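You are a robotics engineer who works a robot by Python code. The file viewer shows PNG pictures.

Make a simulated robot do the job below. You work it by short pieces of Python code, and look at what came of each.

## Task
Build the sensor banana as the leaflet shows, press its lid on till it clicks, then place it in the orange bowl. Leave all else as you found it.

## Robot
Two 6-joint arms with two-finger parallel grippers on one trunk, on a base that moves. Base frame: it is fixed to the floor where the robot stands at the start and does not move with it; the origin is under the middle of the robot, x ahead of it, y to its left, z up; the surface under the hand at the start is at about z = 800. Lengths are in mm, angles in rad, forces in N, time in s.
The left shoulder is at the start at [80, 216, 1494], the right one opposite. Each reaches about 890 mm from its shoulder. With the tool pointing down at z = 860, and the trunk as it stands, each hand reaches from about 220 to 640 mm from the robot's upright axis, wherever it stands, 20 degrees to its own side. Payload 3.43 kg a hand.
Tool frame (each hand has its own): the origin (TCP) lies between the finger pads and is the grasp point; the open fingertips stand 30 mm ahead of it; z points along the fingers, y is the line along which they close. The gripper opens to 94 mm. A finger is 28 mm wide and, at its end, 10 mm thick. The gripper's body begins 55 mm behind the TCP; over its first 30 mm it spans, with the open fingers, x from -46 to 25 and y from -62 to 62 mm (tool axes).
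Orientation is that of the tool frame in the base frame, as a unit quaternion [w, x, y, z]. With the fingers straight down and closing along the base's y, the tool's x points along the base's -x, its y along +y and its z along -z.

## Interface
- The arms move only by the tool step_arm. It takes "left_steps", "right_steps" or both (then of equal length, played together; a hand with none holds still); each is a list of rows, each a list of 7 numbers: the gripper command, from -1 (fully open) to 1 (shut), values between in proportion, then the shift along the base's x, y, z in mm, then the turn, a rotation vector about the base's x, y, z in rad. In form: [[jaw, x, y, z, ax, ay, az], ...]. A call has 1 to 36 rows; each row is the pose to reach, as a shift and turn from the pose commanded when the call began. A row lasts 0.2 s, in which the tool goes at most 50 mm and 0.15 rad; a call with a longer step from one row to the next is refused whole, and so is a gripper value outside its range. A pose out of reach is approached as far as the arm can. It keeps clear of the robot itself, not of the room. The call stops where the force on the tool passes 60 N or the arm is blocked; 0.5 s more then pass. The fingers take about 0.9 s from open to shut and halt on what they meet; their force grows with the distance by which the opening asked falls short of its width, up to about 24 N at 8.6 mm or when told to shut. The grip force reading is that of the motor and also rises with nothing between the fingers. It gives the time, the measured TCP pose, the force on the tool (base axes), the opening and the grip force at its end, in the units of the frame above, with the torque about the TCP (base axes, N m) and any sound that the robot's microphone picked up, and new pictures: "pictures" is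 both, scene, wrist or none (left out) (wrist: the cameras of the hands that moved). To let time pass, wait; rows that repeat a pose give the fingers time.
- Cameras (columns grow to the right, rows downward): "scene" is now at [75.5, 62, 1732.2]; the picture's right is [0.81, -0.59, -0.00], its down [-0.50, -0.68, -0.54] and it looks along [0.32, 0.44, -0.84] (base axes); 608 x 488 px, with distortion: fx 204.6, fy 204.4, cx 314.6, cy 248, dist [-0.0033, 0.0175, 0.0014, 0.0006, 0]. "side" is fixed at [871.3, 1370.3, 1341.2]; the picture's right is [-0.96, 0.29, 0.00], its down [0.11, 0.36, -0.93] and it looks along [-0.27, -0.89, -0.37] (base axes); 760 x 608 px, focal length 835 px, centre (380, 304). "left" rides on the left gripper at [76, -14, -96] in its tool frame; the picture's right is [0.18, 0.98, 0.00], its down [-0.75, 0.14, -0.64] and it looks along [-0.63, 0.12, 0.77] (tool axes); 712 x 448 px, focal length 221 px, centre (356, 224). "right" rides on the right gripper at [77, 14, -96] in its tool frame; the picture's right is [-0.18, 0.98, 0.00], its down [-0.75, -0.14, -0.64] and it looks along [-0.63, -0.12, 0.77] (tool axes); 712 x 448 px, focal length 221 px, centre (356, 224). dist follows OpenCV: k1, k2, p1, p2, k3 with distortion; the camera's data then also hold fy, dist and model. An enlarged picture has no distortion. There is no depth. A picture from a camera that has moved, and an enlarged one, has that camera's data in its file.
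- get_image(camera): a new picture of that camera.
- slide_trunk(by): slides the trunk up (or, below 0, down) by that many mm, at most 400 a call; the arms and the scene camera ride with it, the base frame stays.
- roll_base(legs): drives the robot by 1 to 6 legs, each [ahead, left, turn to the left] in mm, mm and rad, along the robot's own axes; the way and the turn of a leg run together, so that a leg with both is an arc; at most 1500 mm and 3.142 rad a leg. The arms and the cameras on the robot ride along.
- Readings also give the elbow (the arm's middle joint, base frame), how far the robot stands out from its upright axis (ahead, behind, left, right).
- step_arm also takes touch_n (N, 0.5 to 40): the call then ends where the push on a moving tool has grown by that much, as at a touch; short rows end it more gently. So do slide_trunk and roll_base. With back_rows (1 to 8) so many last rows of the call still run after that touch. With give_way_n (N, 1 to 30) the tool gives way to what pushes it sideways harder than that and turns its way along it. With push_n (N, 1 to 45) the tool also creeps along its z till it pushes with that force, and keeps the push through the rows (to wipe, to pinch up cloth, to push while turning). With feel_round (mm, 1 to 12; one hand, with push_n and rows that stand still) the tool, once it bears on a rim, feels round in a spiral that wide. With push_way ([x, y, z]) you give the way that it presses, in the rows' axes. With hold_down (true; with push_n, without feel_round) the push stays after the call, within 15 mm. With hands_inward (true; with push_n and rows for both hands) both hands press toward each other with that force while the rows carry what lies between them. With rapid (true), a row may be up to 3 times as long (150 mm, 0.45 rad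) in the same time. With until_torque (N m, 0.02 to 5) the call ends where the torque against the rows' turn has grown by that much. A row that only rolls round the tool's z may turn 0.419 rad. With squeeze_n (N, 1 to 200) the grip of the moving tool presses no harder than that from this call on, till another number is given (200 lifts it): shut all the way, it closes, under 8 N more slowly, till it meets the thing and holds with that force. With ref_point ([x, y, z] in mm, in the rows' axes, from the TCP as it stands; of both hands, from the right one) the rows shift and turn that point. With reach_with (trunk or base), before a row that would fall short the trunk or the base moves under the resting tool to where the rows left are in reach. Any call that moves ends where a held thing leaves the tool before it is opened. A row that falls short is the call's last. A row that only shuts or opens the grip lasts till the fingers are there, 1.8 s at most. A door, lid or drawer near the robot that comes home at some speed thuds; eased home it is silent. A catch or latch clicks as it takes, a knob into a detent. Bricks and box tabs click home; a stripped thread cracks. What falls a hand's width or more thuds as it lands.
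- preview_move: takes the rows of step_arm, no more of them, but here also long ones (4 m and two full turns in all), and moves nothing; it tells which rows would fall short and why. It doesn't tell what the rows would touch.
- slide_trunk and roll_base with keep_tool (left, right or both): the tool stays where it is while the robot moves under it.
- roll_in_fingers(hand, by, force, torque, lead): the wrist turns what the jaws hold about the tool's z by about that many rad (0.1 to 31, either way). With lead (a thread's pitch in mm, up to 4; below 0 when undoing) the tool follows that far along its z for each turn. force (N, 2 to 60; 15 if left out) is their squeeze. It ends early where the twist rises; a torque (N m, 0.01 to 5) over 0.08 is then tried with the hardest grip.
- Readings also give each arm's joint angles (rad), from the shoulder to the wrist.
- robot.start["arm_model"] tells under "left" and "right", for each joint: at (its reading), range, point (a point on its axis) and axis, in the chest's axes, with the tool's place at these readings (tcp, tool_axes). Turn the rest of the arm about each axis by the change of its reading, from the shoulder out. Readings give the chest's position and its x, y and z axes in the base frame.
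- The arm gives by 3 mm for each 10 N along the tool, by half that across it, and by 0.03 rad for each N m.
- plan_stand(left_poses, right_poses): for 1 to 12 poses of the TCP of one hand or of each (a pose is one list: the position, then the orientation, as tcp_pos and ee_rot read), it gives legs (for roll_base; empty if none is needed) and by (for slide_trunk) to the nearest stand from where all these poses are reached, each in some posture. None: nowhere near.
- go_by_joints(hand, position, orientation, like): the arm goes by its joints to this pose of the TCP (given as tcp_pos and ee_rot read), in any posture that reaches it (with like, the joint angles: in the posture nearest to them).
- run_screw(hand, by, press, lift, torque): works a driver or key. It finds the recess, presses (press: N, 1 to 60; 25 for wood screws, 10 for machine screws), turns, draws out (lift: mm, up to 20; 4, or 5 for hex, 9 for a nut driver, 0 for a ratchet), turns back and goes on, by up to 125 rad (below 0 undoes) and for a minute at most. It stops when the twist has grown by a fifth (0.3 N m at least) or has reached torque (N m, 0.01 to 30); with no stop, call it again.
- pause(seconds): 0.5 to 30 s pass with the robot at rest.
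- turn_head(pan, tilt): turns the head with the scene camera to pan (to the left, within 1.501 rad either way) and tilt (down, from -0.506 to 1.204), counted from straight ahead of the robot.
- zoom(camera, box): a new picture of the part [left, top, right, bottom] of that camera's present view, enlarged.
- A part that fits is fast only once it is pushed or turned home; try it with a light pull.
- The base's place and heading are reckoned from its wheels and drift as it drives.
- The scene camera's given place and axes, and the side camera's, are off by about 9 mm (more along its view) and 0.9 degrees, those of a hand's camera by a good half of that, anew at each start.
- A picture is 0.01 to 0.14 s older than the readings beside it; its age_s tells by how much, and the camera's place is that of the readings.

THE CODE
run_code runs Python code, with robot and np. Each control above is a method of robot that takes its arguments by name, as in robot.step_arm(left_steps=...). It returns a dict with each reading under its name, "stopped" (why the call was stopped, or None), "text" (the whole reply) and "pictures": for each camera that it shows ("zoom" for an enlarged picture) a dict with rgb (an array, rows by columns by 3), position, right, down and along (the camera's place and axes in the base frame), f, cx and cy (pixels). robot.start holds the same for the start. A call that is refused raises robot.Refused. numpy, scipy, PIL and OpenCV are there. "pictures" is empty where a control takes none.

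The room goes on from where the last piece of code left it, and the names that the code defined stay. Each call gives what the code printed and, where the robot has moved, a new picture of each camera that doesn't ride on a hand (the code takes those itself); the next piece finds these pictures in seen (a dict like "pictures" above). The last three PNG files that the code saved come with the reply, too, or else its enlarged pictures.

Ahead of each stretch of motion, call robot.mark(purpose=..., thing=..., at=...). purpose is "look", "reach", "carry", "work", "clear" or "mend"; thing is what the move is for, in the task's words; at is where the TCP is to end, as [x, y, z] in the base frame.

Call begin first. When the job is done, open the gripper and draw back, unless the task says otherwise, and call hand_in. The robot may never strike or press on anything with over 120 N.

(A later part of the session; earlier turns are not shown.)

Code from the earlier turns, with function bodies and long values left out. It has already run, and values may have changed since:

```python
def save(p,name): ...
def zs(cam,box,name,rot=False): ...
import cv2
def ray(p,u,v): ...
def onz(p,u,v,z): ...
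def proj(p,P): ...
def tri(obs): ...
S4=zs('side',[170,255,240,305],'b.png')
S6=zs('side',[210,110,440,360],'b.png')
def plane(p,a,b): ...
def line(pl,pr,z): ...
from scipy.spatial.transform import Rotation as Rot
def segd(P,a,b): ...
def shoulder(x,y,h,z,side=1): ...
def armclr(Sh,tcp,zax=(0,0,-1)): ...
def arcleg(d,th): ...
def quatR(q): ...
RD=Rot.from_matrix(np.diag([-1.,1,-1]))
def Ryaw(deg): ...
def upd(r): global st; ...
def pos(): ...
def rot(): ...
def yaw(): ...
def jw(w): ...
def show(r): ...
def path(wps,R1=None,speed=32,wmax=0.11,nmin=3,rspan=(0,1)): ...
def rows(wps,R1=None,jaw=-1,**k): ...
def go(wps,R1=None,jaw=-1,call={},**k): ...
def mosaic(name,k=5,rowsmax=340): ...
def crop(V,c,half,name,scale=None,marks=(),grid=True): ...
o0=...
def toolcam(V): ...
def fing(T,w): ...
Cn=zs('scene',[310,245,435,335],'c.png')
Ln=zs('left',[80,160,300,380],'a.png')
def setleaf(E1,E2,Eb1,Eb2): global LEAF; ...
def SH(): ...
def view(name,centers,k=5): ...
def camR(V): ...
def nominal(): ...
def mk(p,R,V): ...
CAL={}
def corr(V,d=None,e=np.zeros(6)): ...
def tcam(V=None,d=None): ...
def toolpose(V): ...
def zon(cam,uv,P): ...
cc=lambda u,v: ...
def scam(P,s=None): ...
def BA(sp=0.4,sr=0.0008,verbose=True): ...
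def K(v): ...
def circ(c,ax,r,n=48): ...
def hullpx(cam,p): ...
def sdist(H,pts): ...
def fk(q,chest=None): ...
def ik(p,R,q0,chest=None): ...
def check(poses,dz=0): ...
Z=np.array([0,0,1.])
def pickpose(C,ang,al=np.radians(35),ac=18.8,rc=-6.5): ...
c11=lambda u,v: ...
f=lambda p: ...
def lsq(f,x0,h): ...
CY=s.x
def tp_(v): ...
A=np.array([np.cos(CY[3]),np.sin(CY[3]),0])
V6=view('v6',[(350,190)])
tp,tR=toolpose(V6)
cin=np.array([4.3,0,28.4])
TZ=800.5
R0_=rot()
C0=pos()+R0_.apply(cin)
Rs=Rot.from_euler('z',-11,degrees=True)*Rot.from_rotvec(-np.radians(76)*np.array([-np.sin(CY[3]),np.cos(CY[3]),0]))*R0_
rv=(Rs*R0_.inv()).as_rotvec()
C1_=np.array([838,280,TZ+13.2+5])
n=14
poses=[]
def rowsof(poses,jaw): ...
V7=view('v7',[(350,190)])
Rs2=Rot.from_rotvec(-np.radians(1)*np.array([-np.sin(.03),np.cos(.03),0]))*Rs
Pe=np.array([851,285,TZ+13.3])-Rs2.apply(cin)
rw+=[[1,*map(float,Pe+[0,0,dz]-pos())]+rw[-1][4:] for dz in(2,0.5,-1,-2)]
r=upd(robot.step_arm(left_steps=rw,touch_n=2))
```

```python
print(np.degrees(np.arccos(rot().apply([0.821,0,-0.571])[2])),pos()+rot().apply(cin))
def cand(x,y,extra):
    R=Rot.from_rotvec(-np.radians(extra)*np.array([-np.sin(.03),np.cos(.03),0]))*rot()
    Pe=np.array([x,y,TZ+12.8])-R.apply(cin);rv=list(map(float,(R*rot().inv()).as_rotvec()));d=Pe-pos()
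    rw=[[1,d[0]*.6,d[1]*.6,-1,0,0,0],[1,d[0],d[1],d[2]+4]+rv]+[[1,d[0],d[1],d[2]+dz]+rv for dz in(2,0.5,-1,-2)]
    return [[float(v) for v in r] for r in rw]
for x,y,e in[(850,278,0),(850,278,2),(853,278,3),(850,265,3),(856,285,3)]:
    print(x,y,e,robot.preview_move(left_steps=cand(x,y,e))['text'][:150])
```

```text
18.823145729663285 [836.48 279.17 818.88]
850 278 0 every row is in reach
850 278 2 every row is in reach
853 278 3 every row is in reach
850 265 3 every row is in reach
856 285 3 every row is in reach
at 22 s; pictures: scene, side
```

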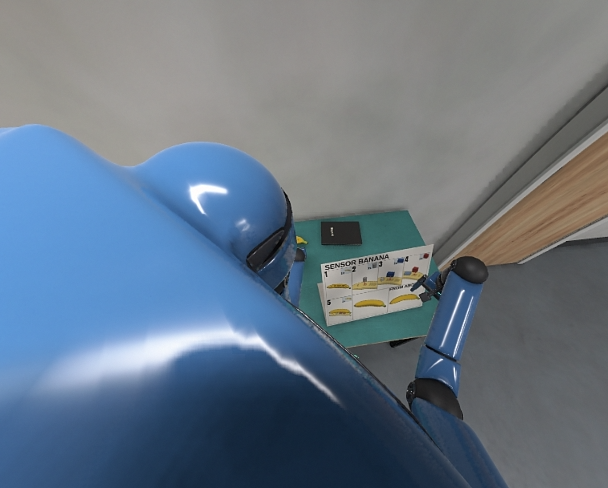

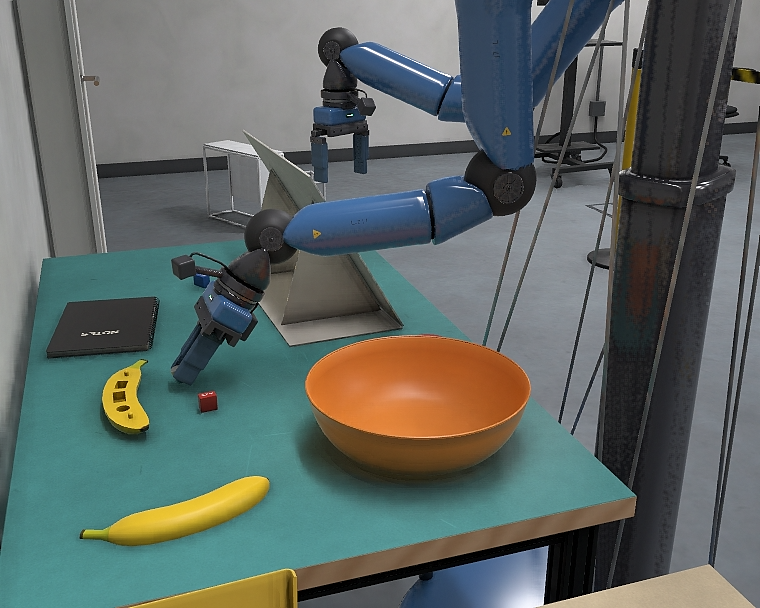

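```python
r=upd(robot.step_arm(left_steps=cand(853,278,3),touch_n=2));show(r)
print(pos()+rot().apply(cin),pos()+rot().apply([-14,0,30]))
Sx=zs('side',[125,335,195,391],'b.png')
```

```text
t 23.9 stopped None pos [832.7, 276.7, 831.5] rv [  59.47    0.   -167.22] F [0.6, 0.5, 0.7] T [0.03, 0.04, -0.01] w 14.7 14.1 chest [208.6, 287.9, 1435.7]
  > left joints allow a turn about the tool's z of: [0.175, -5.76]
[853.95 277.3  812.19] [840.79 276.56 799.4 ]
at 24 s; pictures: scene, side, b.png
```

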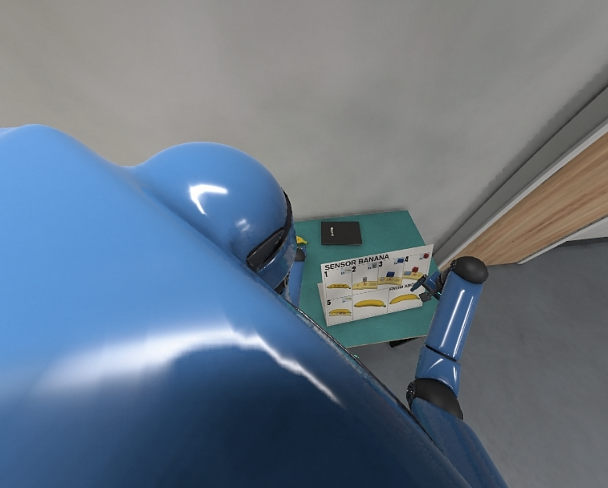

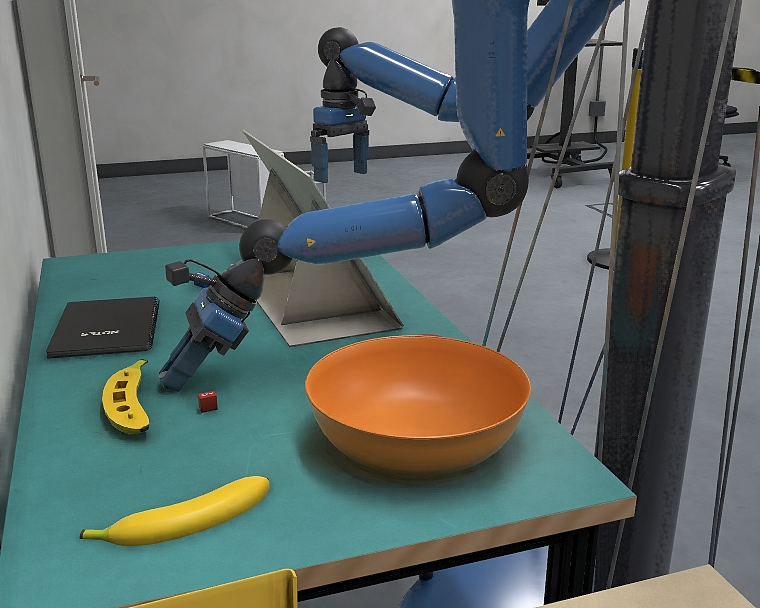

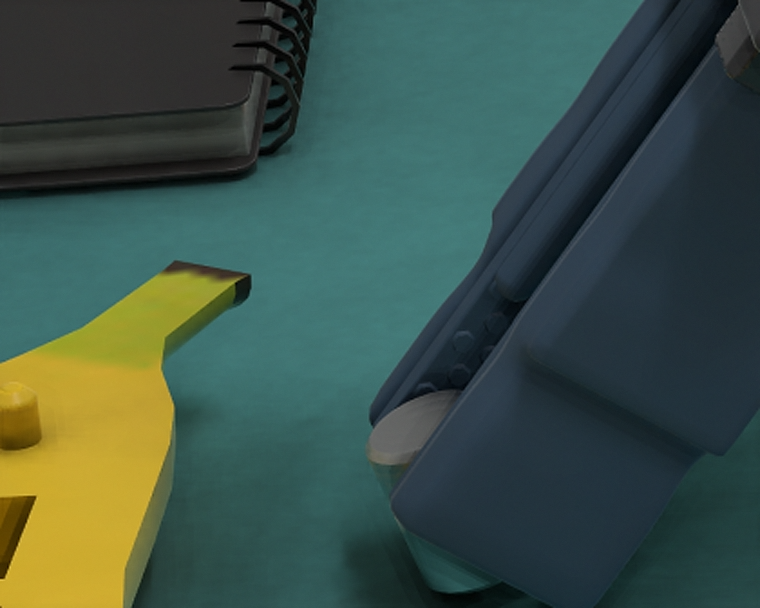

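```python
r=upd(robot.step_arm(left_steps=[[jw(36),0,0,0,0,0,0]]));show(r)
V8=view('v8',[(350,190)])
c14=crop(V8,(1760,930),(260,200),'a.png',scale=2.4)
Sx=zs('side',[135,345,205,401],'b.png')
```

```text
t 24.8 stopped None pos [832.6, 274.4, 832.6] rv [  59.72   -0.18 -167.25] F [-1.2, -3.0, 3.2] T [-0.05, -0.01, 0.0] w 35.5 0.1 chest [208.2, 287.2, 1434.8]
  > left joints allow a turn about the tool's z of: [0.175, -5.76]
a.png origin 1500 730 scale 2.4
at 25 s; pictures: scene, side, a.png, b.png
```

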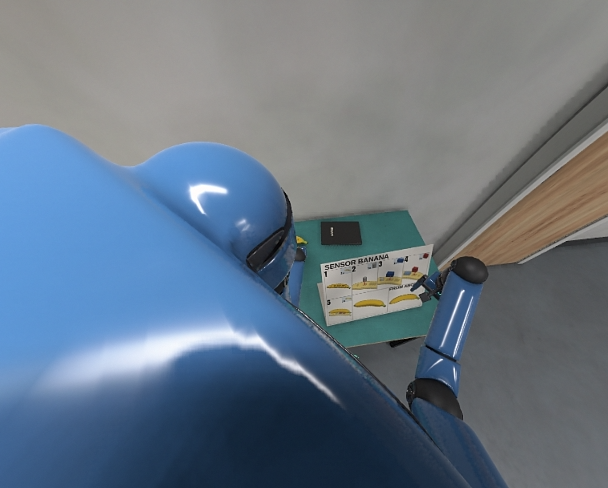

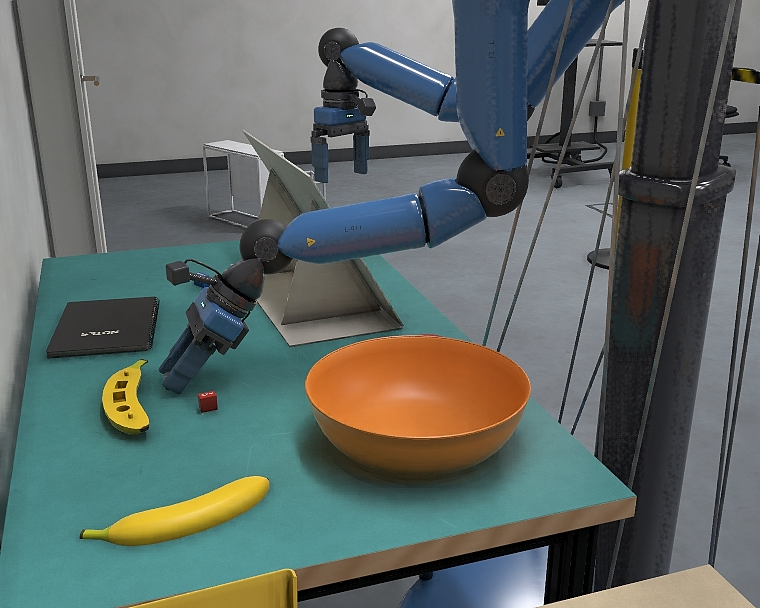

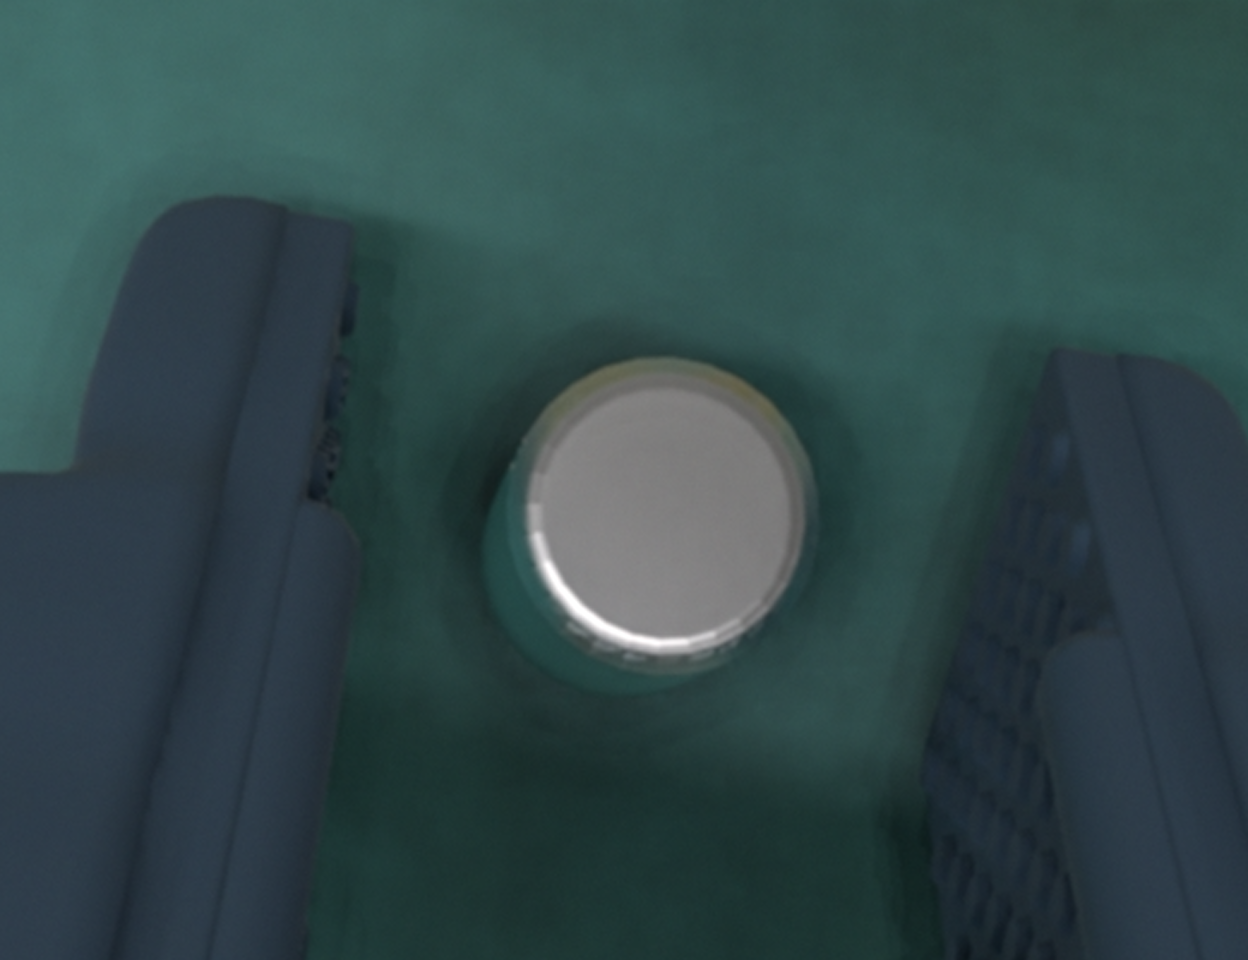

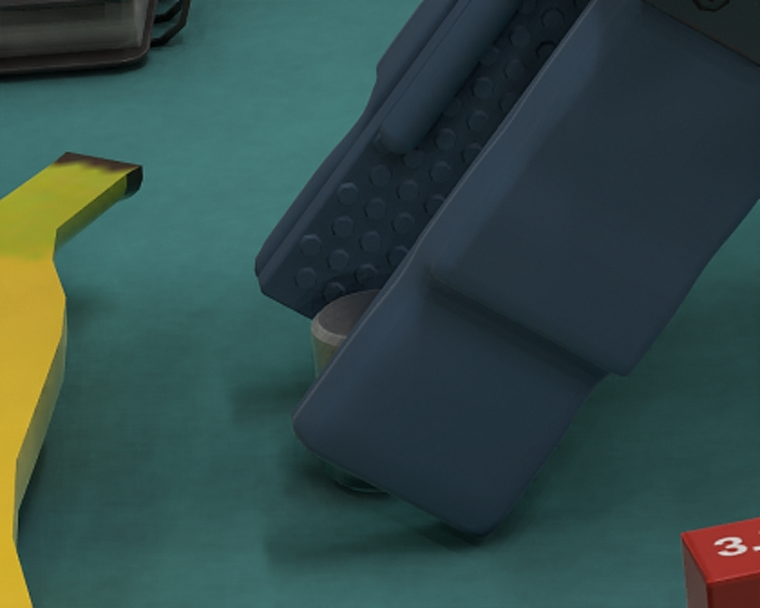

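```python
K8=K('v8');ct=onz(K8,*c14(666,514),821.8);print(ct,toolpose(V8)[0],pos())
off=pos()-toolpose(V8)[0]
Rg=Ryaw(-158);tipg=np.array([ct[0],ct[1],812.8]);tip0=pos()+rot().apply([0,0,30]);R0_=rot();rv=(Rg*R0_.inv()).as_rotvec();n=8;poses=[]
for t in np.arange(1,n+1)/n:
    e=0.5*t+0.5*(3*t*t-2*t**3);R=Rot.from_rotvec(rv*e)*R0_;tip=tip0+(tipg+off*0.5-tip0)*min(1,t*2.5);poses.append((tip-R.apply([0,0,30]),R))
check(poses[::2]+poses[-1:]);rw=rowsof(poses,jw(36));pv=robot.preview_move(left_steps=rw)['text'];print(pv)
if 'every row' in pv:
    robot.mark(purpose='mend',thing='metal cylinder',at=[float(v) for v in poses[-1][0]])
    r=upd(robot.step_arm(left_steps=rw));show(r)
    V9=view('v9',[(350,190)])
    c15=crop(V9,(1760,930),(260,200),'a.png',scale=2.4)
    Sx=zs('side',[135,345,205,401],'b.png')
```

```text
[847.83 276.2  821.8 ] [830.71 274.68 832.51] [832.6 274.4 832.6]
[833. 275. 835.] q [ 0.87 -0.18  1.64 -0.18 -0.85 -2.8 ] err 0.0 L 518 leaf 61 tips 801.8 body 851 cam [837. 292. 957.] W [ 713.  270. 1001.]
[836. 275. 840.] q [ 0.88 -0.1   1.64 -0.12 -1.11 -2.76] err 0.0 L 519 leaf 61 tips 805.8 body 867 cam [860. 297. 958.] W [ 747.  268. 1024.]
[842. 275. 842.] q [ 0.9   0.02  1.56 -0.07 -1.36 -2.71] err 0.0 L 536 leaf 65 tips 808.9 body 883 cam [887. 306. 953.] W [ 794.  269. 1041.]
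[847. 276. 843.] q [ 0.93  0.13  1.45 -0.02 -1.53 -2.66] err 0.0 L 560 leaf 70 tips 811.8 body 894 cam [908. 314. 943.] W [ 835.  274. 1047.]
[849. 276. 843.] q [ 0.94  0.17  1.4   0.   -1.57 -2.64] err 0.0 L 569 leaf 71 tips 812.8 body 898 cam [914. 318. 939.] W [ 849.  276. 1048.]
every row is in reach
t 26.8 stopped None pos [847.9, 277.8, 841.4] rv [   0.32    0.97 -157.85] F [0.1, -0.2, -0.1] T [-0.02, -0.03, 0.02] w 35.9 0.0 chest [210.1, 288.5, 1435.5]
  > left joints allow a turn about the tool's z of: [0.349, -5.585]
a.png origin 1500 730 scale 2.4
at 27 s; pictures: scene, side, a.png, b.png
```

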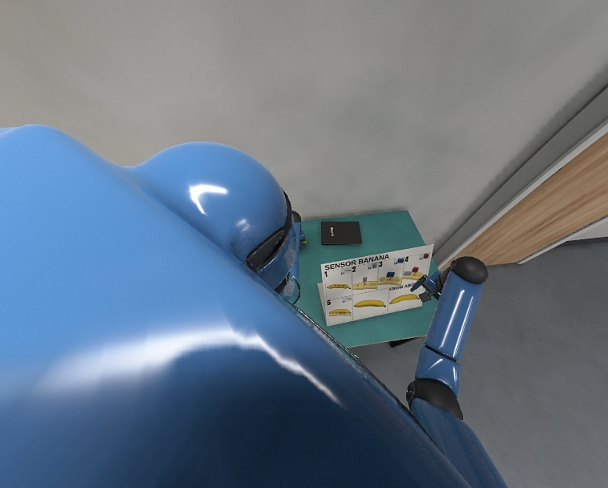

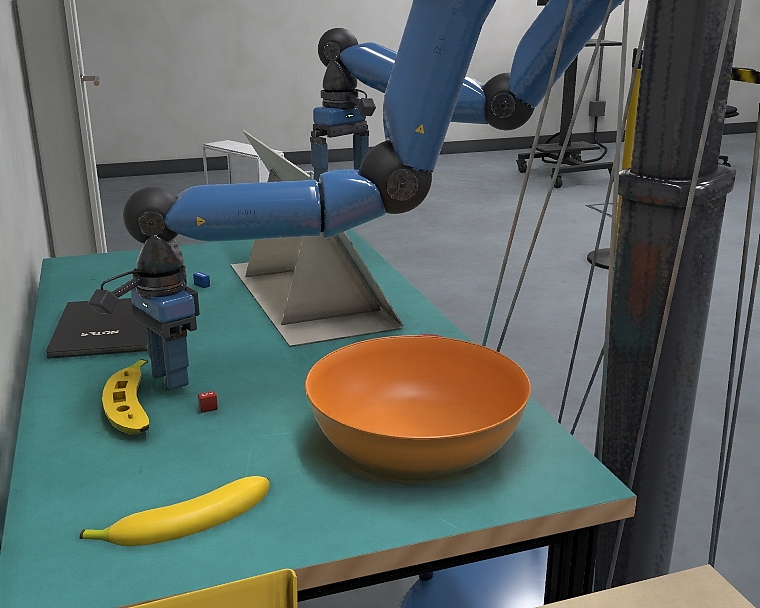

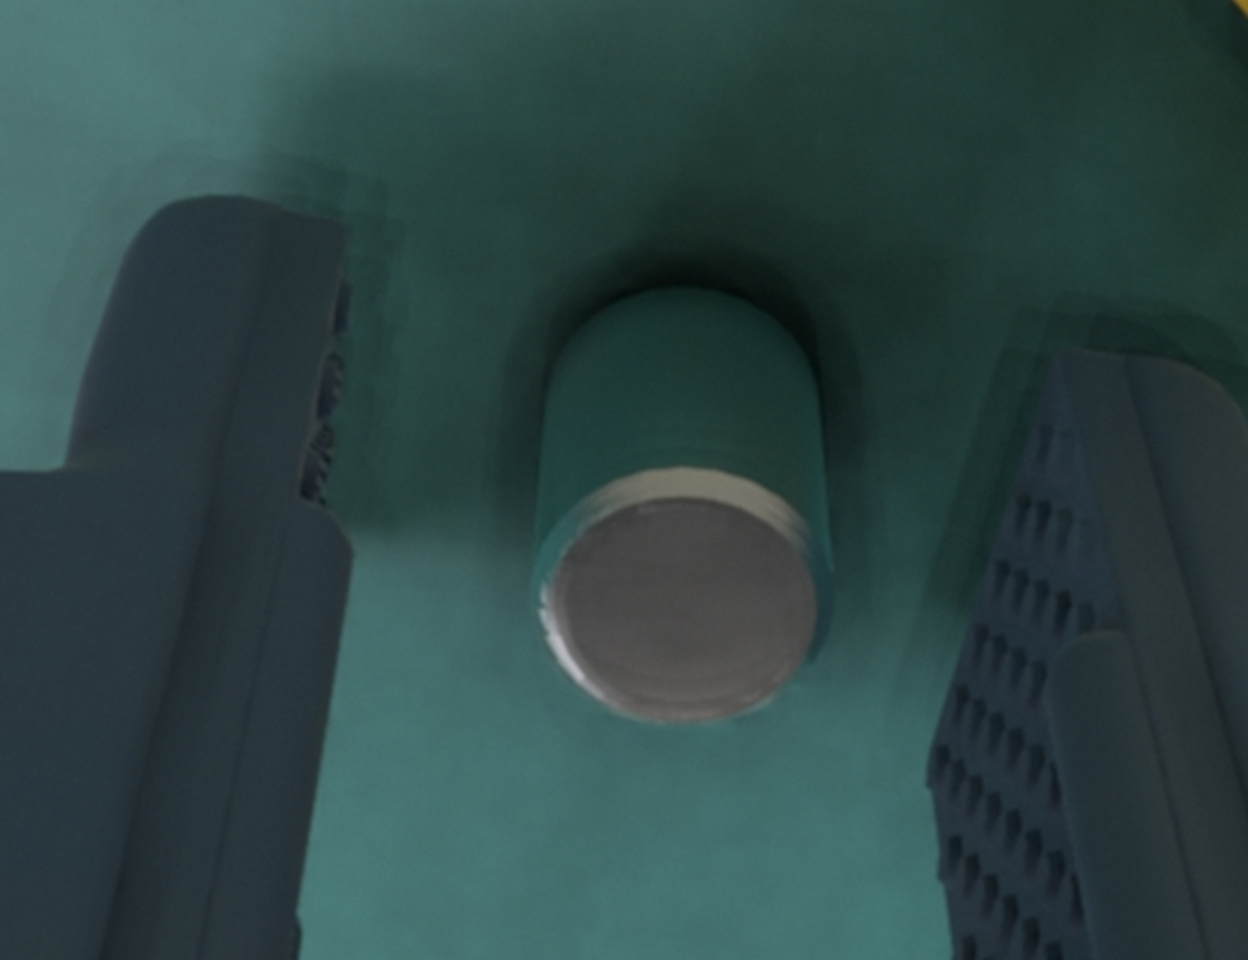

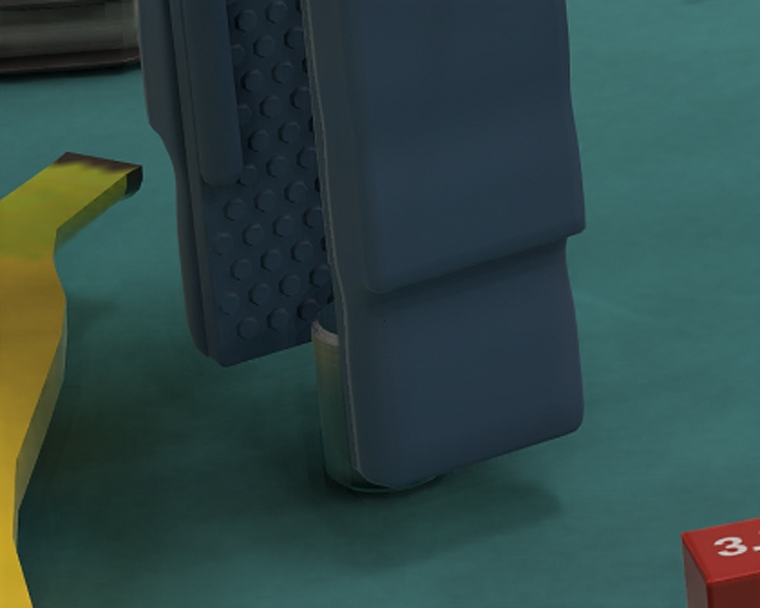

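```python
K9=K('v9');ct=onz(K9,*c15(685,607),821.8);tp,tR=toolpose(V9);print(ct,tp,tR.inv().apply(ct-tp),(tR*RD.inv()).as_rotvec(degrees=True))
d=np.r_[ct[:2],843.0]-tp;rv=(Ryaw(-157.8)*tR.inv()).as_rotvec();print(d,rv)
row=[*map(float,d),*map(float,rv)]
r=upd(robot.step_arm(left_steps=[[jw(28)]+row,[1]+row],squeeze_n=18));show(r)
V10=view('v10',[(350,190)])
c16=crop(V10,(1760,930),(260,200),'a.png',scale=2.4)
```

```text
[849.07 276.48 821.8 ] [847.53 276.82 841.12] [ 1.13  1.07 19.32] [   0.53    0.87 -157.73]
[ 1.54 -0.34  1.88] [-0.01  0.   -0.  ]
t 28.2 stopped None pos [851.0, 276.0, 844.7] rv [  -0.8    -0.16 -157.85] F [-0.1, 0.9, 1.5] T [0.05, -0.01, -0.03] w 14.9 16.2 chest [207.7, 287.5, 1434.9]
  > left joints allow a turn about the tool's z of: [0.349, -5.585]
a.png origin 1500 730 scale 2.4
at 28 s; pictures: scene, side, a.png
```

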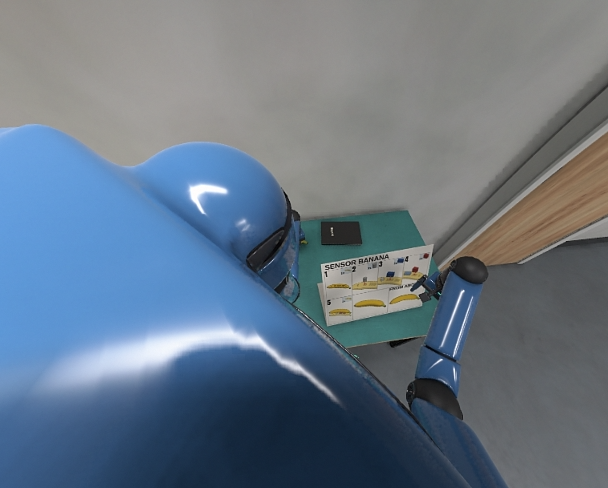

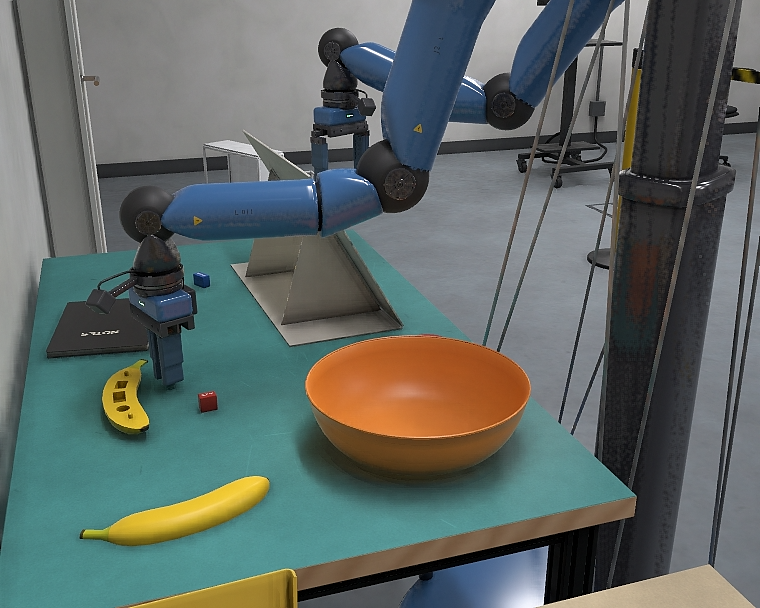

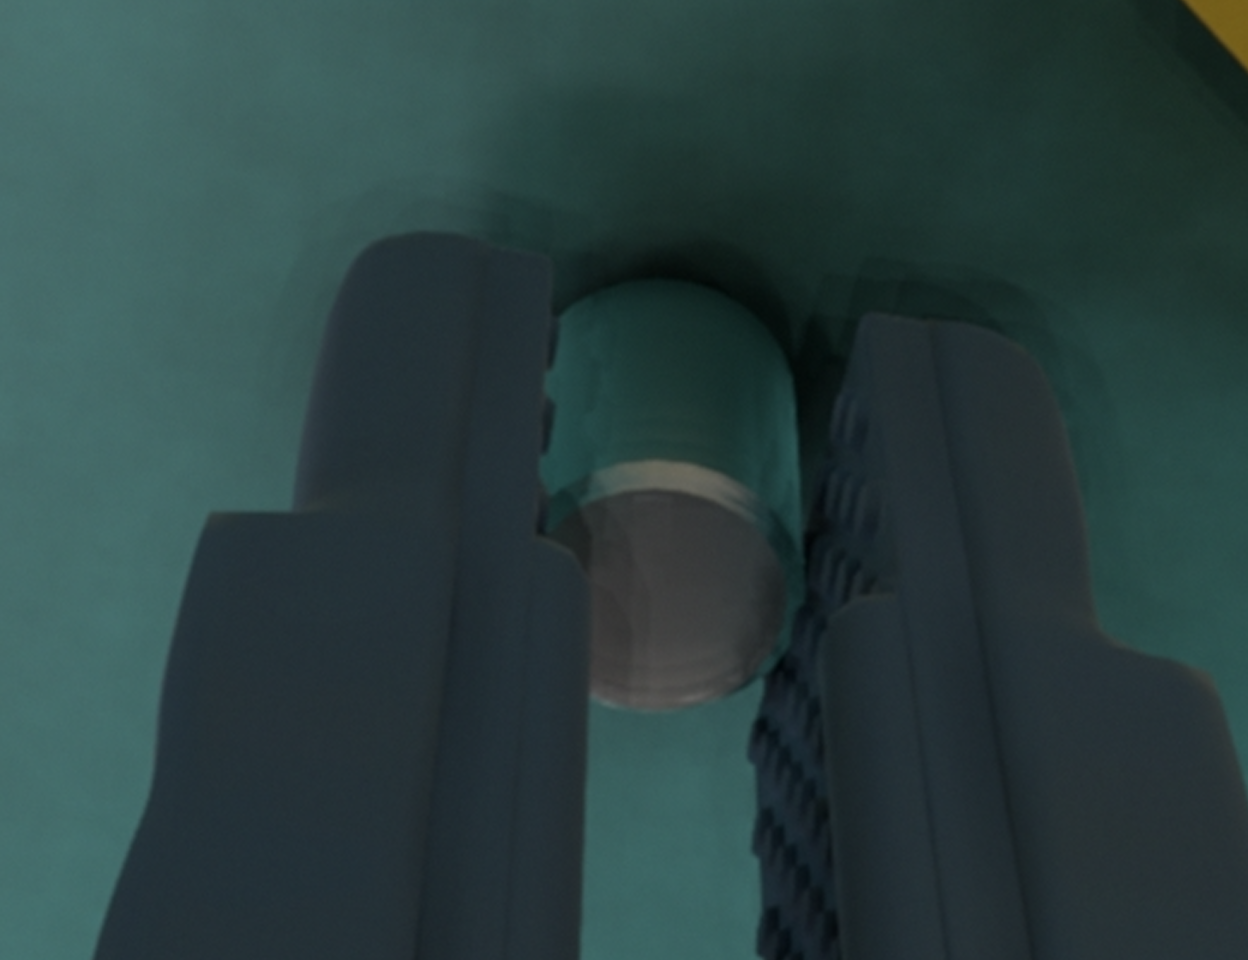

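```python
H=onz(K('v0'),*o0['round'],CAL['g'][2]);print(H,toolpose(V10)[0])
robot.mark(purpose='carry',thing='metal cylinder',at=[float(H[0]),float(H[1]),851])
go([(853,279,872),(880,318,886),(H[0],H[1],874)],Ryaw(-90),jaw=1,wmax=0.14,rspan=(0.05,1))
V11=view('v11',[(350,165),(350,90)])
c17=crop(V11,(1760,800),(260,330),'a.png',scale=1.7)
S11=zs('side',[90,365,160,421],'b.png')
```

```text
[912.31 355.22 819.67] [849.43 275.79 845.07]
t 31.1 stopped None pos [911.8, 356.1, 873.3] rv [  0.38   0.   -90.16] F [0.0, -0.4, 0.2] T [0.01, 0.0, -0.02] w 14.9 16.5 chest [208.1, 287.6, 1434.8]
  > left joints allow a turn about the tool's z of: [1.222, -4.538]
a.png origin 1500 470 scale 1.7
at 31 s; pictures: scene, side, a.png, b.png
```

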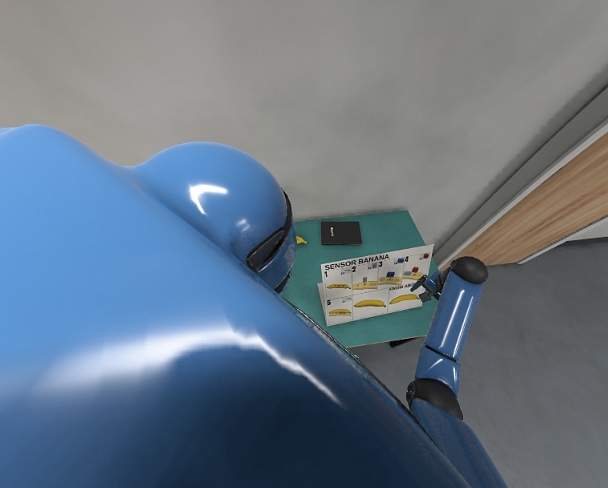

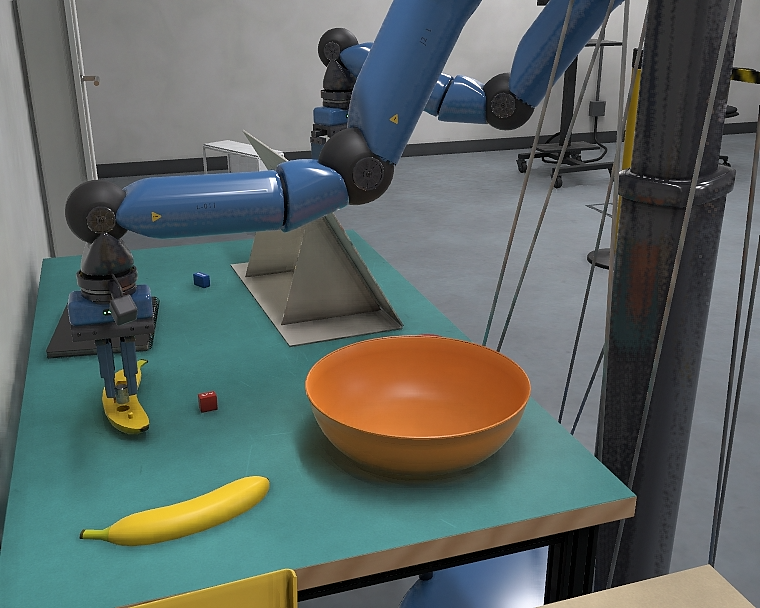

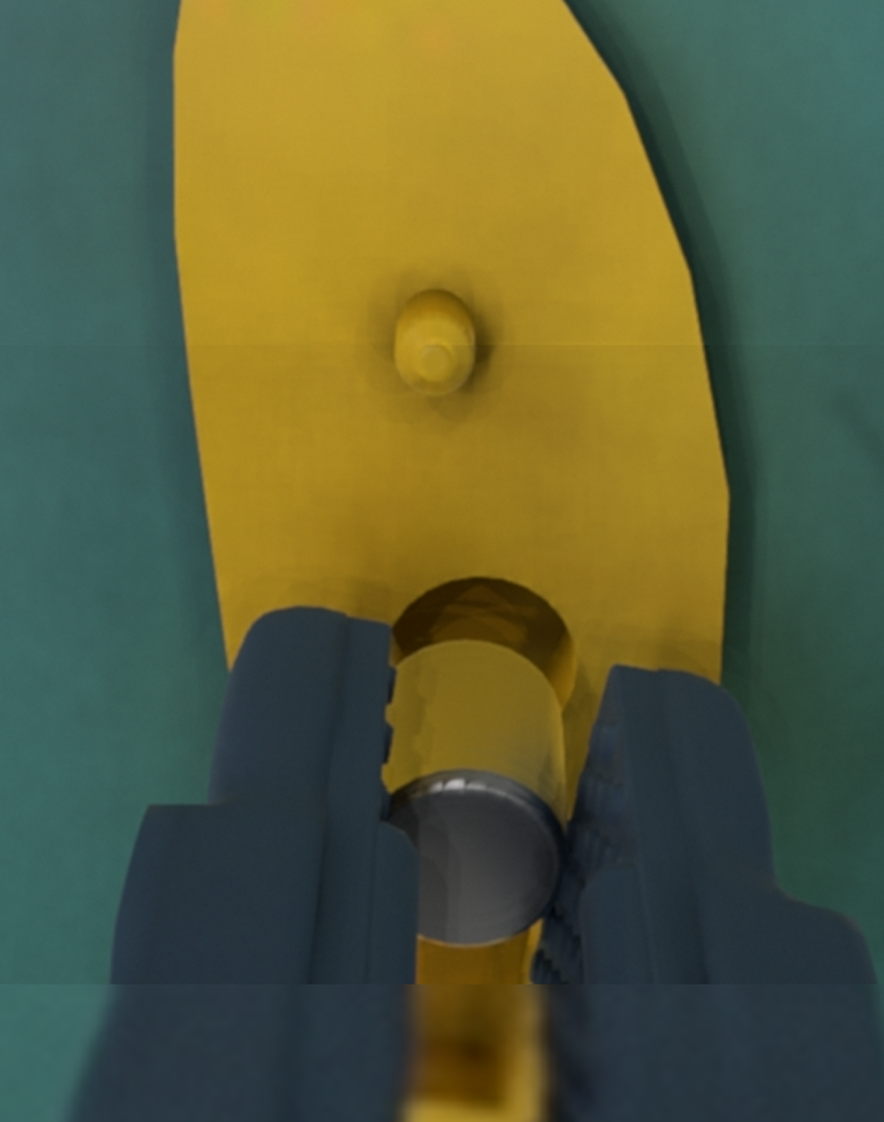

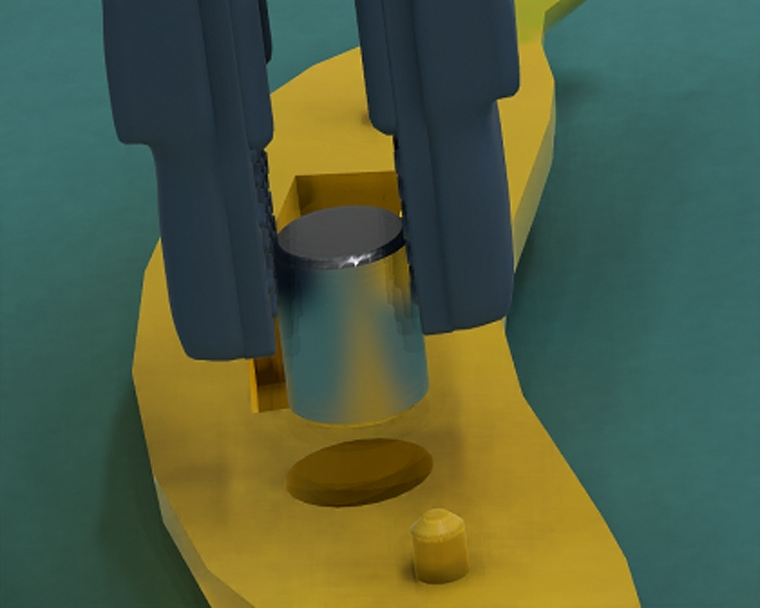

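```python
ZB=CAL['g'][2];K11=K('v11');KS11=scam(S11)
def cylhull(cam,c,ax,r=7.8,L=21.9,ch=1.0):
    ax=np.array(ax,float);ax/=np.linalg.norm(ax)
    P=np.vstack([circ(c+s*(L/2-ch)*ax,ax,r,96) for s in(-1,1)]+[circ(c+s*L/2*ax,ax,r-ch,96) for s in(-1,1)])
    q=proj(cam,P);return q[cv2.convexHull(q.astype(np.float32),returnPoints=False)[:,0]]
ct,e=tri([(K11,*c17(467,867)),(KS11,341,233)]);print(ct,e)
hs=onz(KS11,360,472.5,ZB);print(hs)
c18=crop(V11,c17(480,760),(110,130),'a.png',scale=4,marks=[proj(K11,circ(H,Z,8.2)),cylhull(K11,ct-11*Z,Z),proj(K11,circ(ct,Z,6.8))])
c19=crop(S11,(355,360),(130,170),'b.png',scale=3,marks=[proj(KS11,circ(H,Z,8.2)),cylhull(KS11,ct-11*Z,Z),proj(KS11,circ(ct,Z,6.8))])
```

```text
[910.55 354.29 850.47] [0.45, 0.45]
[912.26 355.07 819.67]
a.png origin 1672 787 scale 4
b.png origin 225 190 scale 3
at 31 s; pictures: a.png, b.png
```

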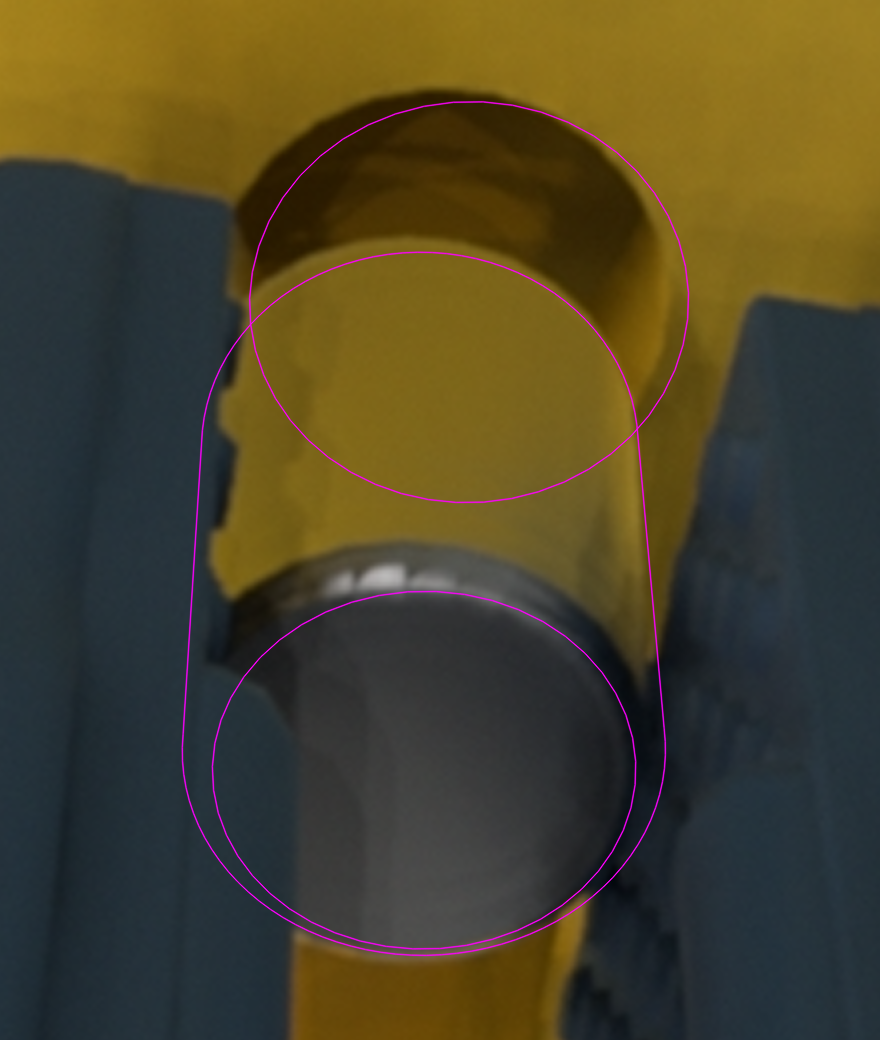

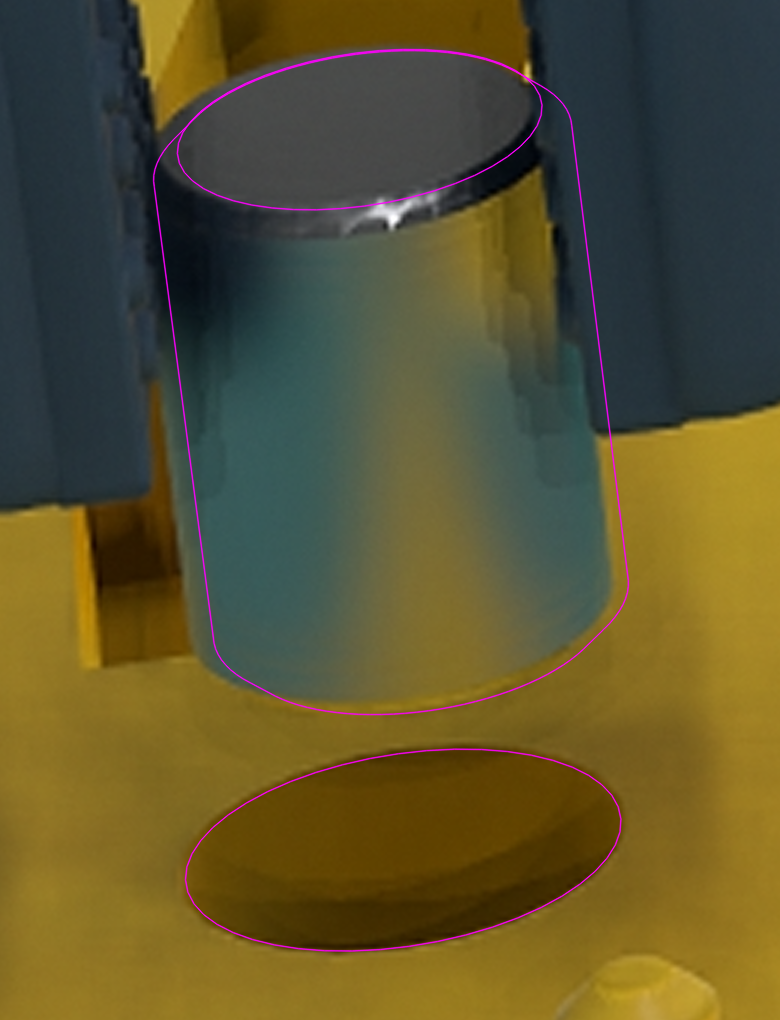

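```python
hole_h=[c18(*u) for u in[(237,208),(300,139),(370,100),(440,90),(520,103),(590,145),(645,205),(668,275),(660,355)]]
cyl_h=[c18(*u) for u in[(255,283),(320,249),(405,236),(490,249),(560,287),(615,355),(636,450),(644,620),(410,962),(310,942),(520,943)]]
top_h=[c18(*u) for u in[(415,595),(300,622),(520,622),(620,760)]]
cyl_s=[c19(*u) for u in[(163,380),(178,520),(194,645),(240,688),(370,712),(500,688),(585,635),(611,580),(596,440),(240,72),(400,47),(500,62)]]
def shifted(cam,e): c=dict(cam);c['position']=cam['position']+e;return c
def f(p):
    kh=shifted(K11,p[:3]);ax=np.array([p[6],p[7],1]);ax/=np.linalg.norm(ax)
    return np.r_[p[:3]/0.7,p[6:8]/0.015,(p[9]-21.9)/.3,sdist(proj(kh,circ(H,Z,p[8],96)),hole_h)/0.7,sdist(cylhull(kh,p[3:6],ax,p[10],p[9]),cyl_h)/0.8,sdist(proj(kh,circ(p[3:6]+ax*p[9]/2,ax,p[10]-1,96)),top_h)/1.5,sdist(cylhull(KS11,p[3:6],ax,p[10],p[9]),cyl_s)/1.0]
s=lsq(f,np.r_[0,0,0,ct-11*Z,0,0,8.2,21.9,7.8],[.05]*6+[.003,.003,.05,.05,.05]);p=s.x
print(p,np.degrees(p[6:8]),s.fun)
foot=p[3:6]-np.array([p[6],p[7],1])*p[9]/2;print('foot',foot,'H-foot',H-foot,'tool',toolpose(V11)[0]+p[:3],(toolpose(V11)[1]*RD.inv()).as_rotvec(degrees=True))
```

```text
[  1.16  -0.22  -0.68 911.1  354.92 840.03  -0.    -0.03   8.48  22.1    7.89] [-0.29 -1.71] [ 1.65 -0.32 -0.97 -0.33 -1.99  0.68  0.45  0.95 -0.56 -0.42 -0.37  0.88 -0.38 -0.45 -0.11 -1.73 -0.79  0.26  0.21  0.22  0.22 -0.2   0.62 -0.38
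  0.5  -1.28 -0.18  0.46 -0.11  0.47  0.44 -0.34 -0.18 -0.05  0.49  0.14 -0.12  0.99  0.48 -0.31  0.93 -0.08]
foot [911.16 355.25 828.98] H-foot [ 1.15 -0.03 -9.32] tool [910.9  355.73 873.71] [  0.31  -0.11 -90.18]
at 31 s; pictures: none, as the robot has not moved
```

```python
robot.mark(purpose='work',thing='metal cylinder',at=[912.3,355.5,852])
rw=[[1,1.15,0.1,dz,0,0,0] for dz in(-3,-6,-8,-10,-13,-16,-19,-21,-22.5,-23.5)]
r=upd(robot.step_arm(left_steps=rw,touch_n=5));show(r)
V12=view('v12',[(350,180)])
crop(V12,(1760,900),(260,220),'a.png',scale=2)
S12=zs('side',[90,365,160,421],'b.png')
```

```text
t 33.9 stopped stopped in row 10 (left hand): the force on the tool changed by as much as was asked; the commanded pose now lies on the row's line, as far along as the tool got pos [912.8, 356.3, 852.0] rv [  0.25   0.   -90.16] F [-0.3, 0.3, 0.9] T [-0.01, 0.01, 0.01] w 14.9 16.2 chest [207.6, 287.5, 1434.8]
  > left joints allow a turn about the tool's z of: [1.222, -4.538]
  > stopped in row 10 (left hand): the force on the tool changed by as much as was asked; the commanded pose now lies on the row's line, as far along as the tool got
a.png origin 1500 680 scale 2
at 34 s; pictures: scene, side, a.png, b.png
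```

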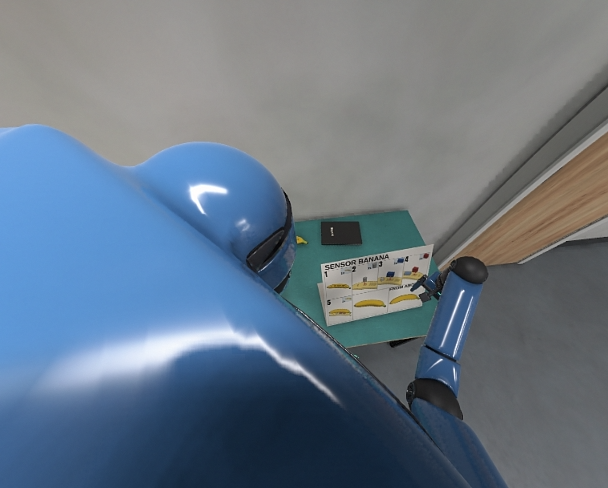

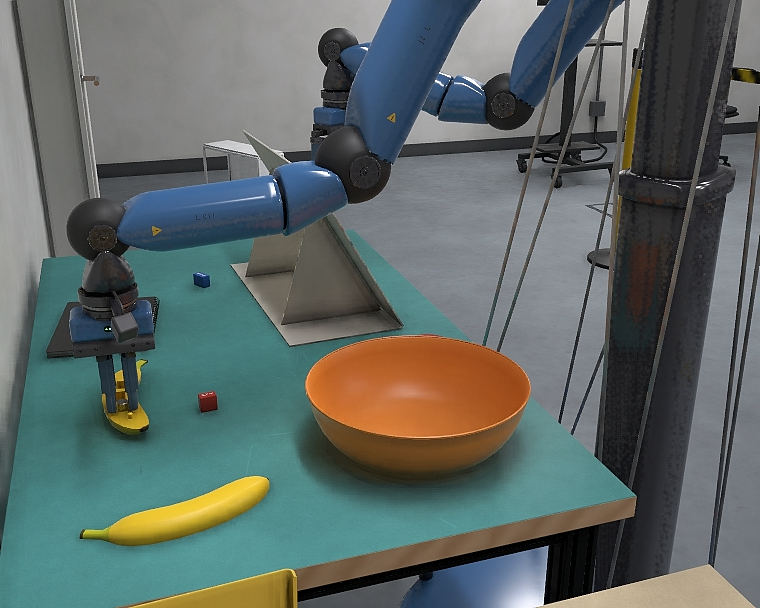

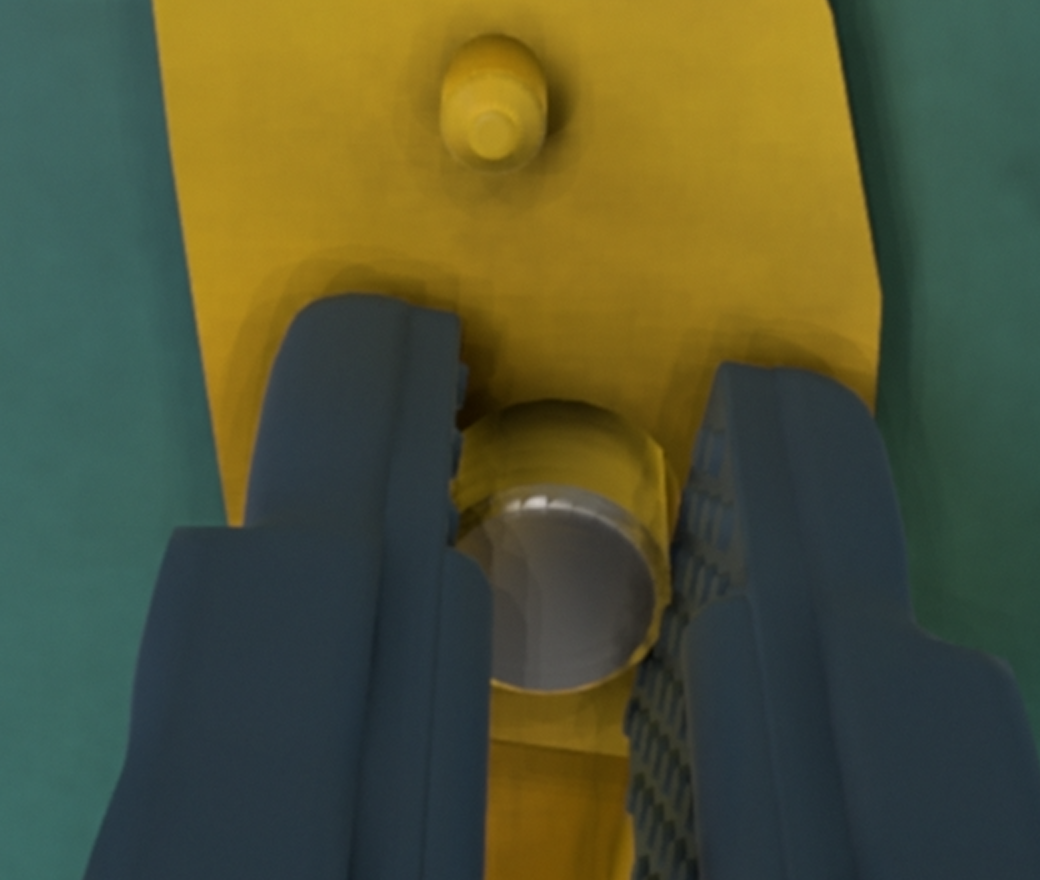

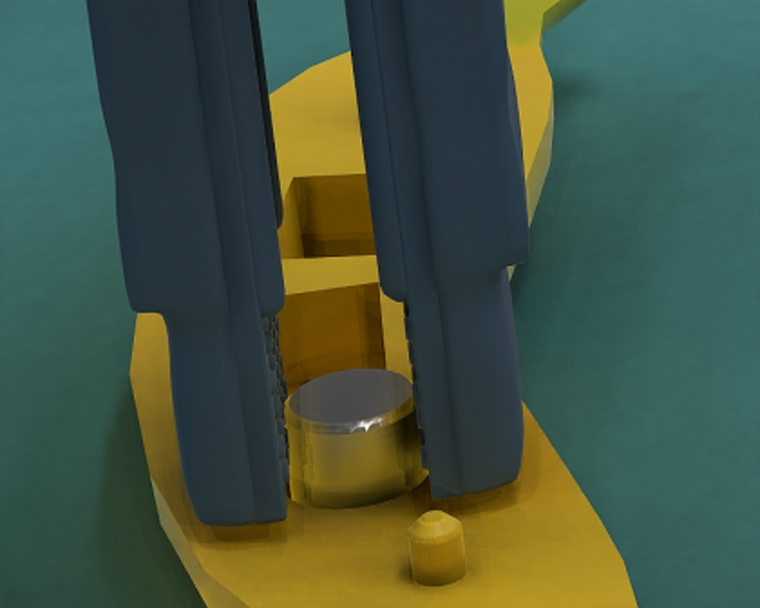

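```python
KS4=scam(S4)
for z in(820.5,821.5):
    B=np.array([onz(KS4,*uv,z) for uv in [(251,238),(322,217),(428,256),(359,277)]]);print(z,B.mean(0),np.linalg.norm(B-np.roll(B,1,0),axis=1),np.degrees(np.arctan2(*((B[3]-B[0])+(B[2]-B[1]))[1::-1])))
print('tri',tri([(KS4,366,394),(K('v4'),1099*2.5,474*2.5)]),tri([(KS4,262,352),(K('v4'),1156*2.5,474*2.5)]))
Lnc=corr(dict(Ln),e=CAL['E']['v0']);KS6=scam(S6)
e1,e=tri([(Lnc,186,411),(KS6,343,163)]);print('corner',e1,e)
for z in(e1[2]-3,e1[2],e1[2]+3): print(onz(KS6,183,50,z),onz(Cn,563,60,z),onz(Cn,50,152,z))
print([onz(KS6,*uv,802) for uv in[(295,574),(569,528),(151,377),(188,405),(274,522)]])
print(tri([(KS6,183,50),(Cn,563,60)]))
```

```text
820.5 [ 761.66 -132.07  820.5 ] [29.83 14.66 29.77 14.26] 120.60530240111149
821.5 [ 761.89 -129.17  821.5 ] [29.77 14.63 29.71 14.23] 120.60530240111127
tri (array([762.11, -96.43, 805.97]), [0.55, 0.55]) (array([ 775.42, -140.22,  799.94]), [0.23, 0.23])
corner [ 622.72  188.99 1064.1 ] [0.97, 0.97]
[ 651.64 -240.3  1061.1 ] [ 658.55 -220.09 1061.1 ] [ 625.96  193.26 1061.1 ]
[ 654.16 -222.73 1064.1 ] [ 656.94 -217.98 1064.1 ] [ 624.49  193.53 1064.1 ]
[ 656.69 -205.16 1067.1 ] [ 655.33 -215.87 1067.1 ] [ 623.02  193.79 1067.1 ]
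[array([662.7 , 190.29, 802.  ]), array([473.06, 172.11, 802.  ]), array([ 695.5 , -226.43,  802.  ]), array([ 677.45, -149.6 ,  802.  ]), array([658.96, 102.56, 802.  ])]
(array([ 655.53, -216.63, 1065.51]), [0.59, 0.59])
at 34 s; pictures: none, as the robot has not moved
```

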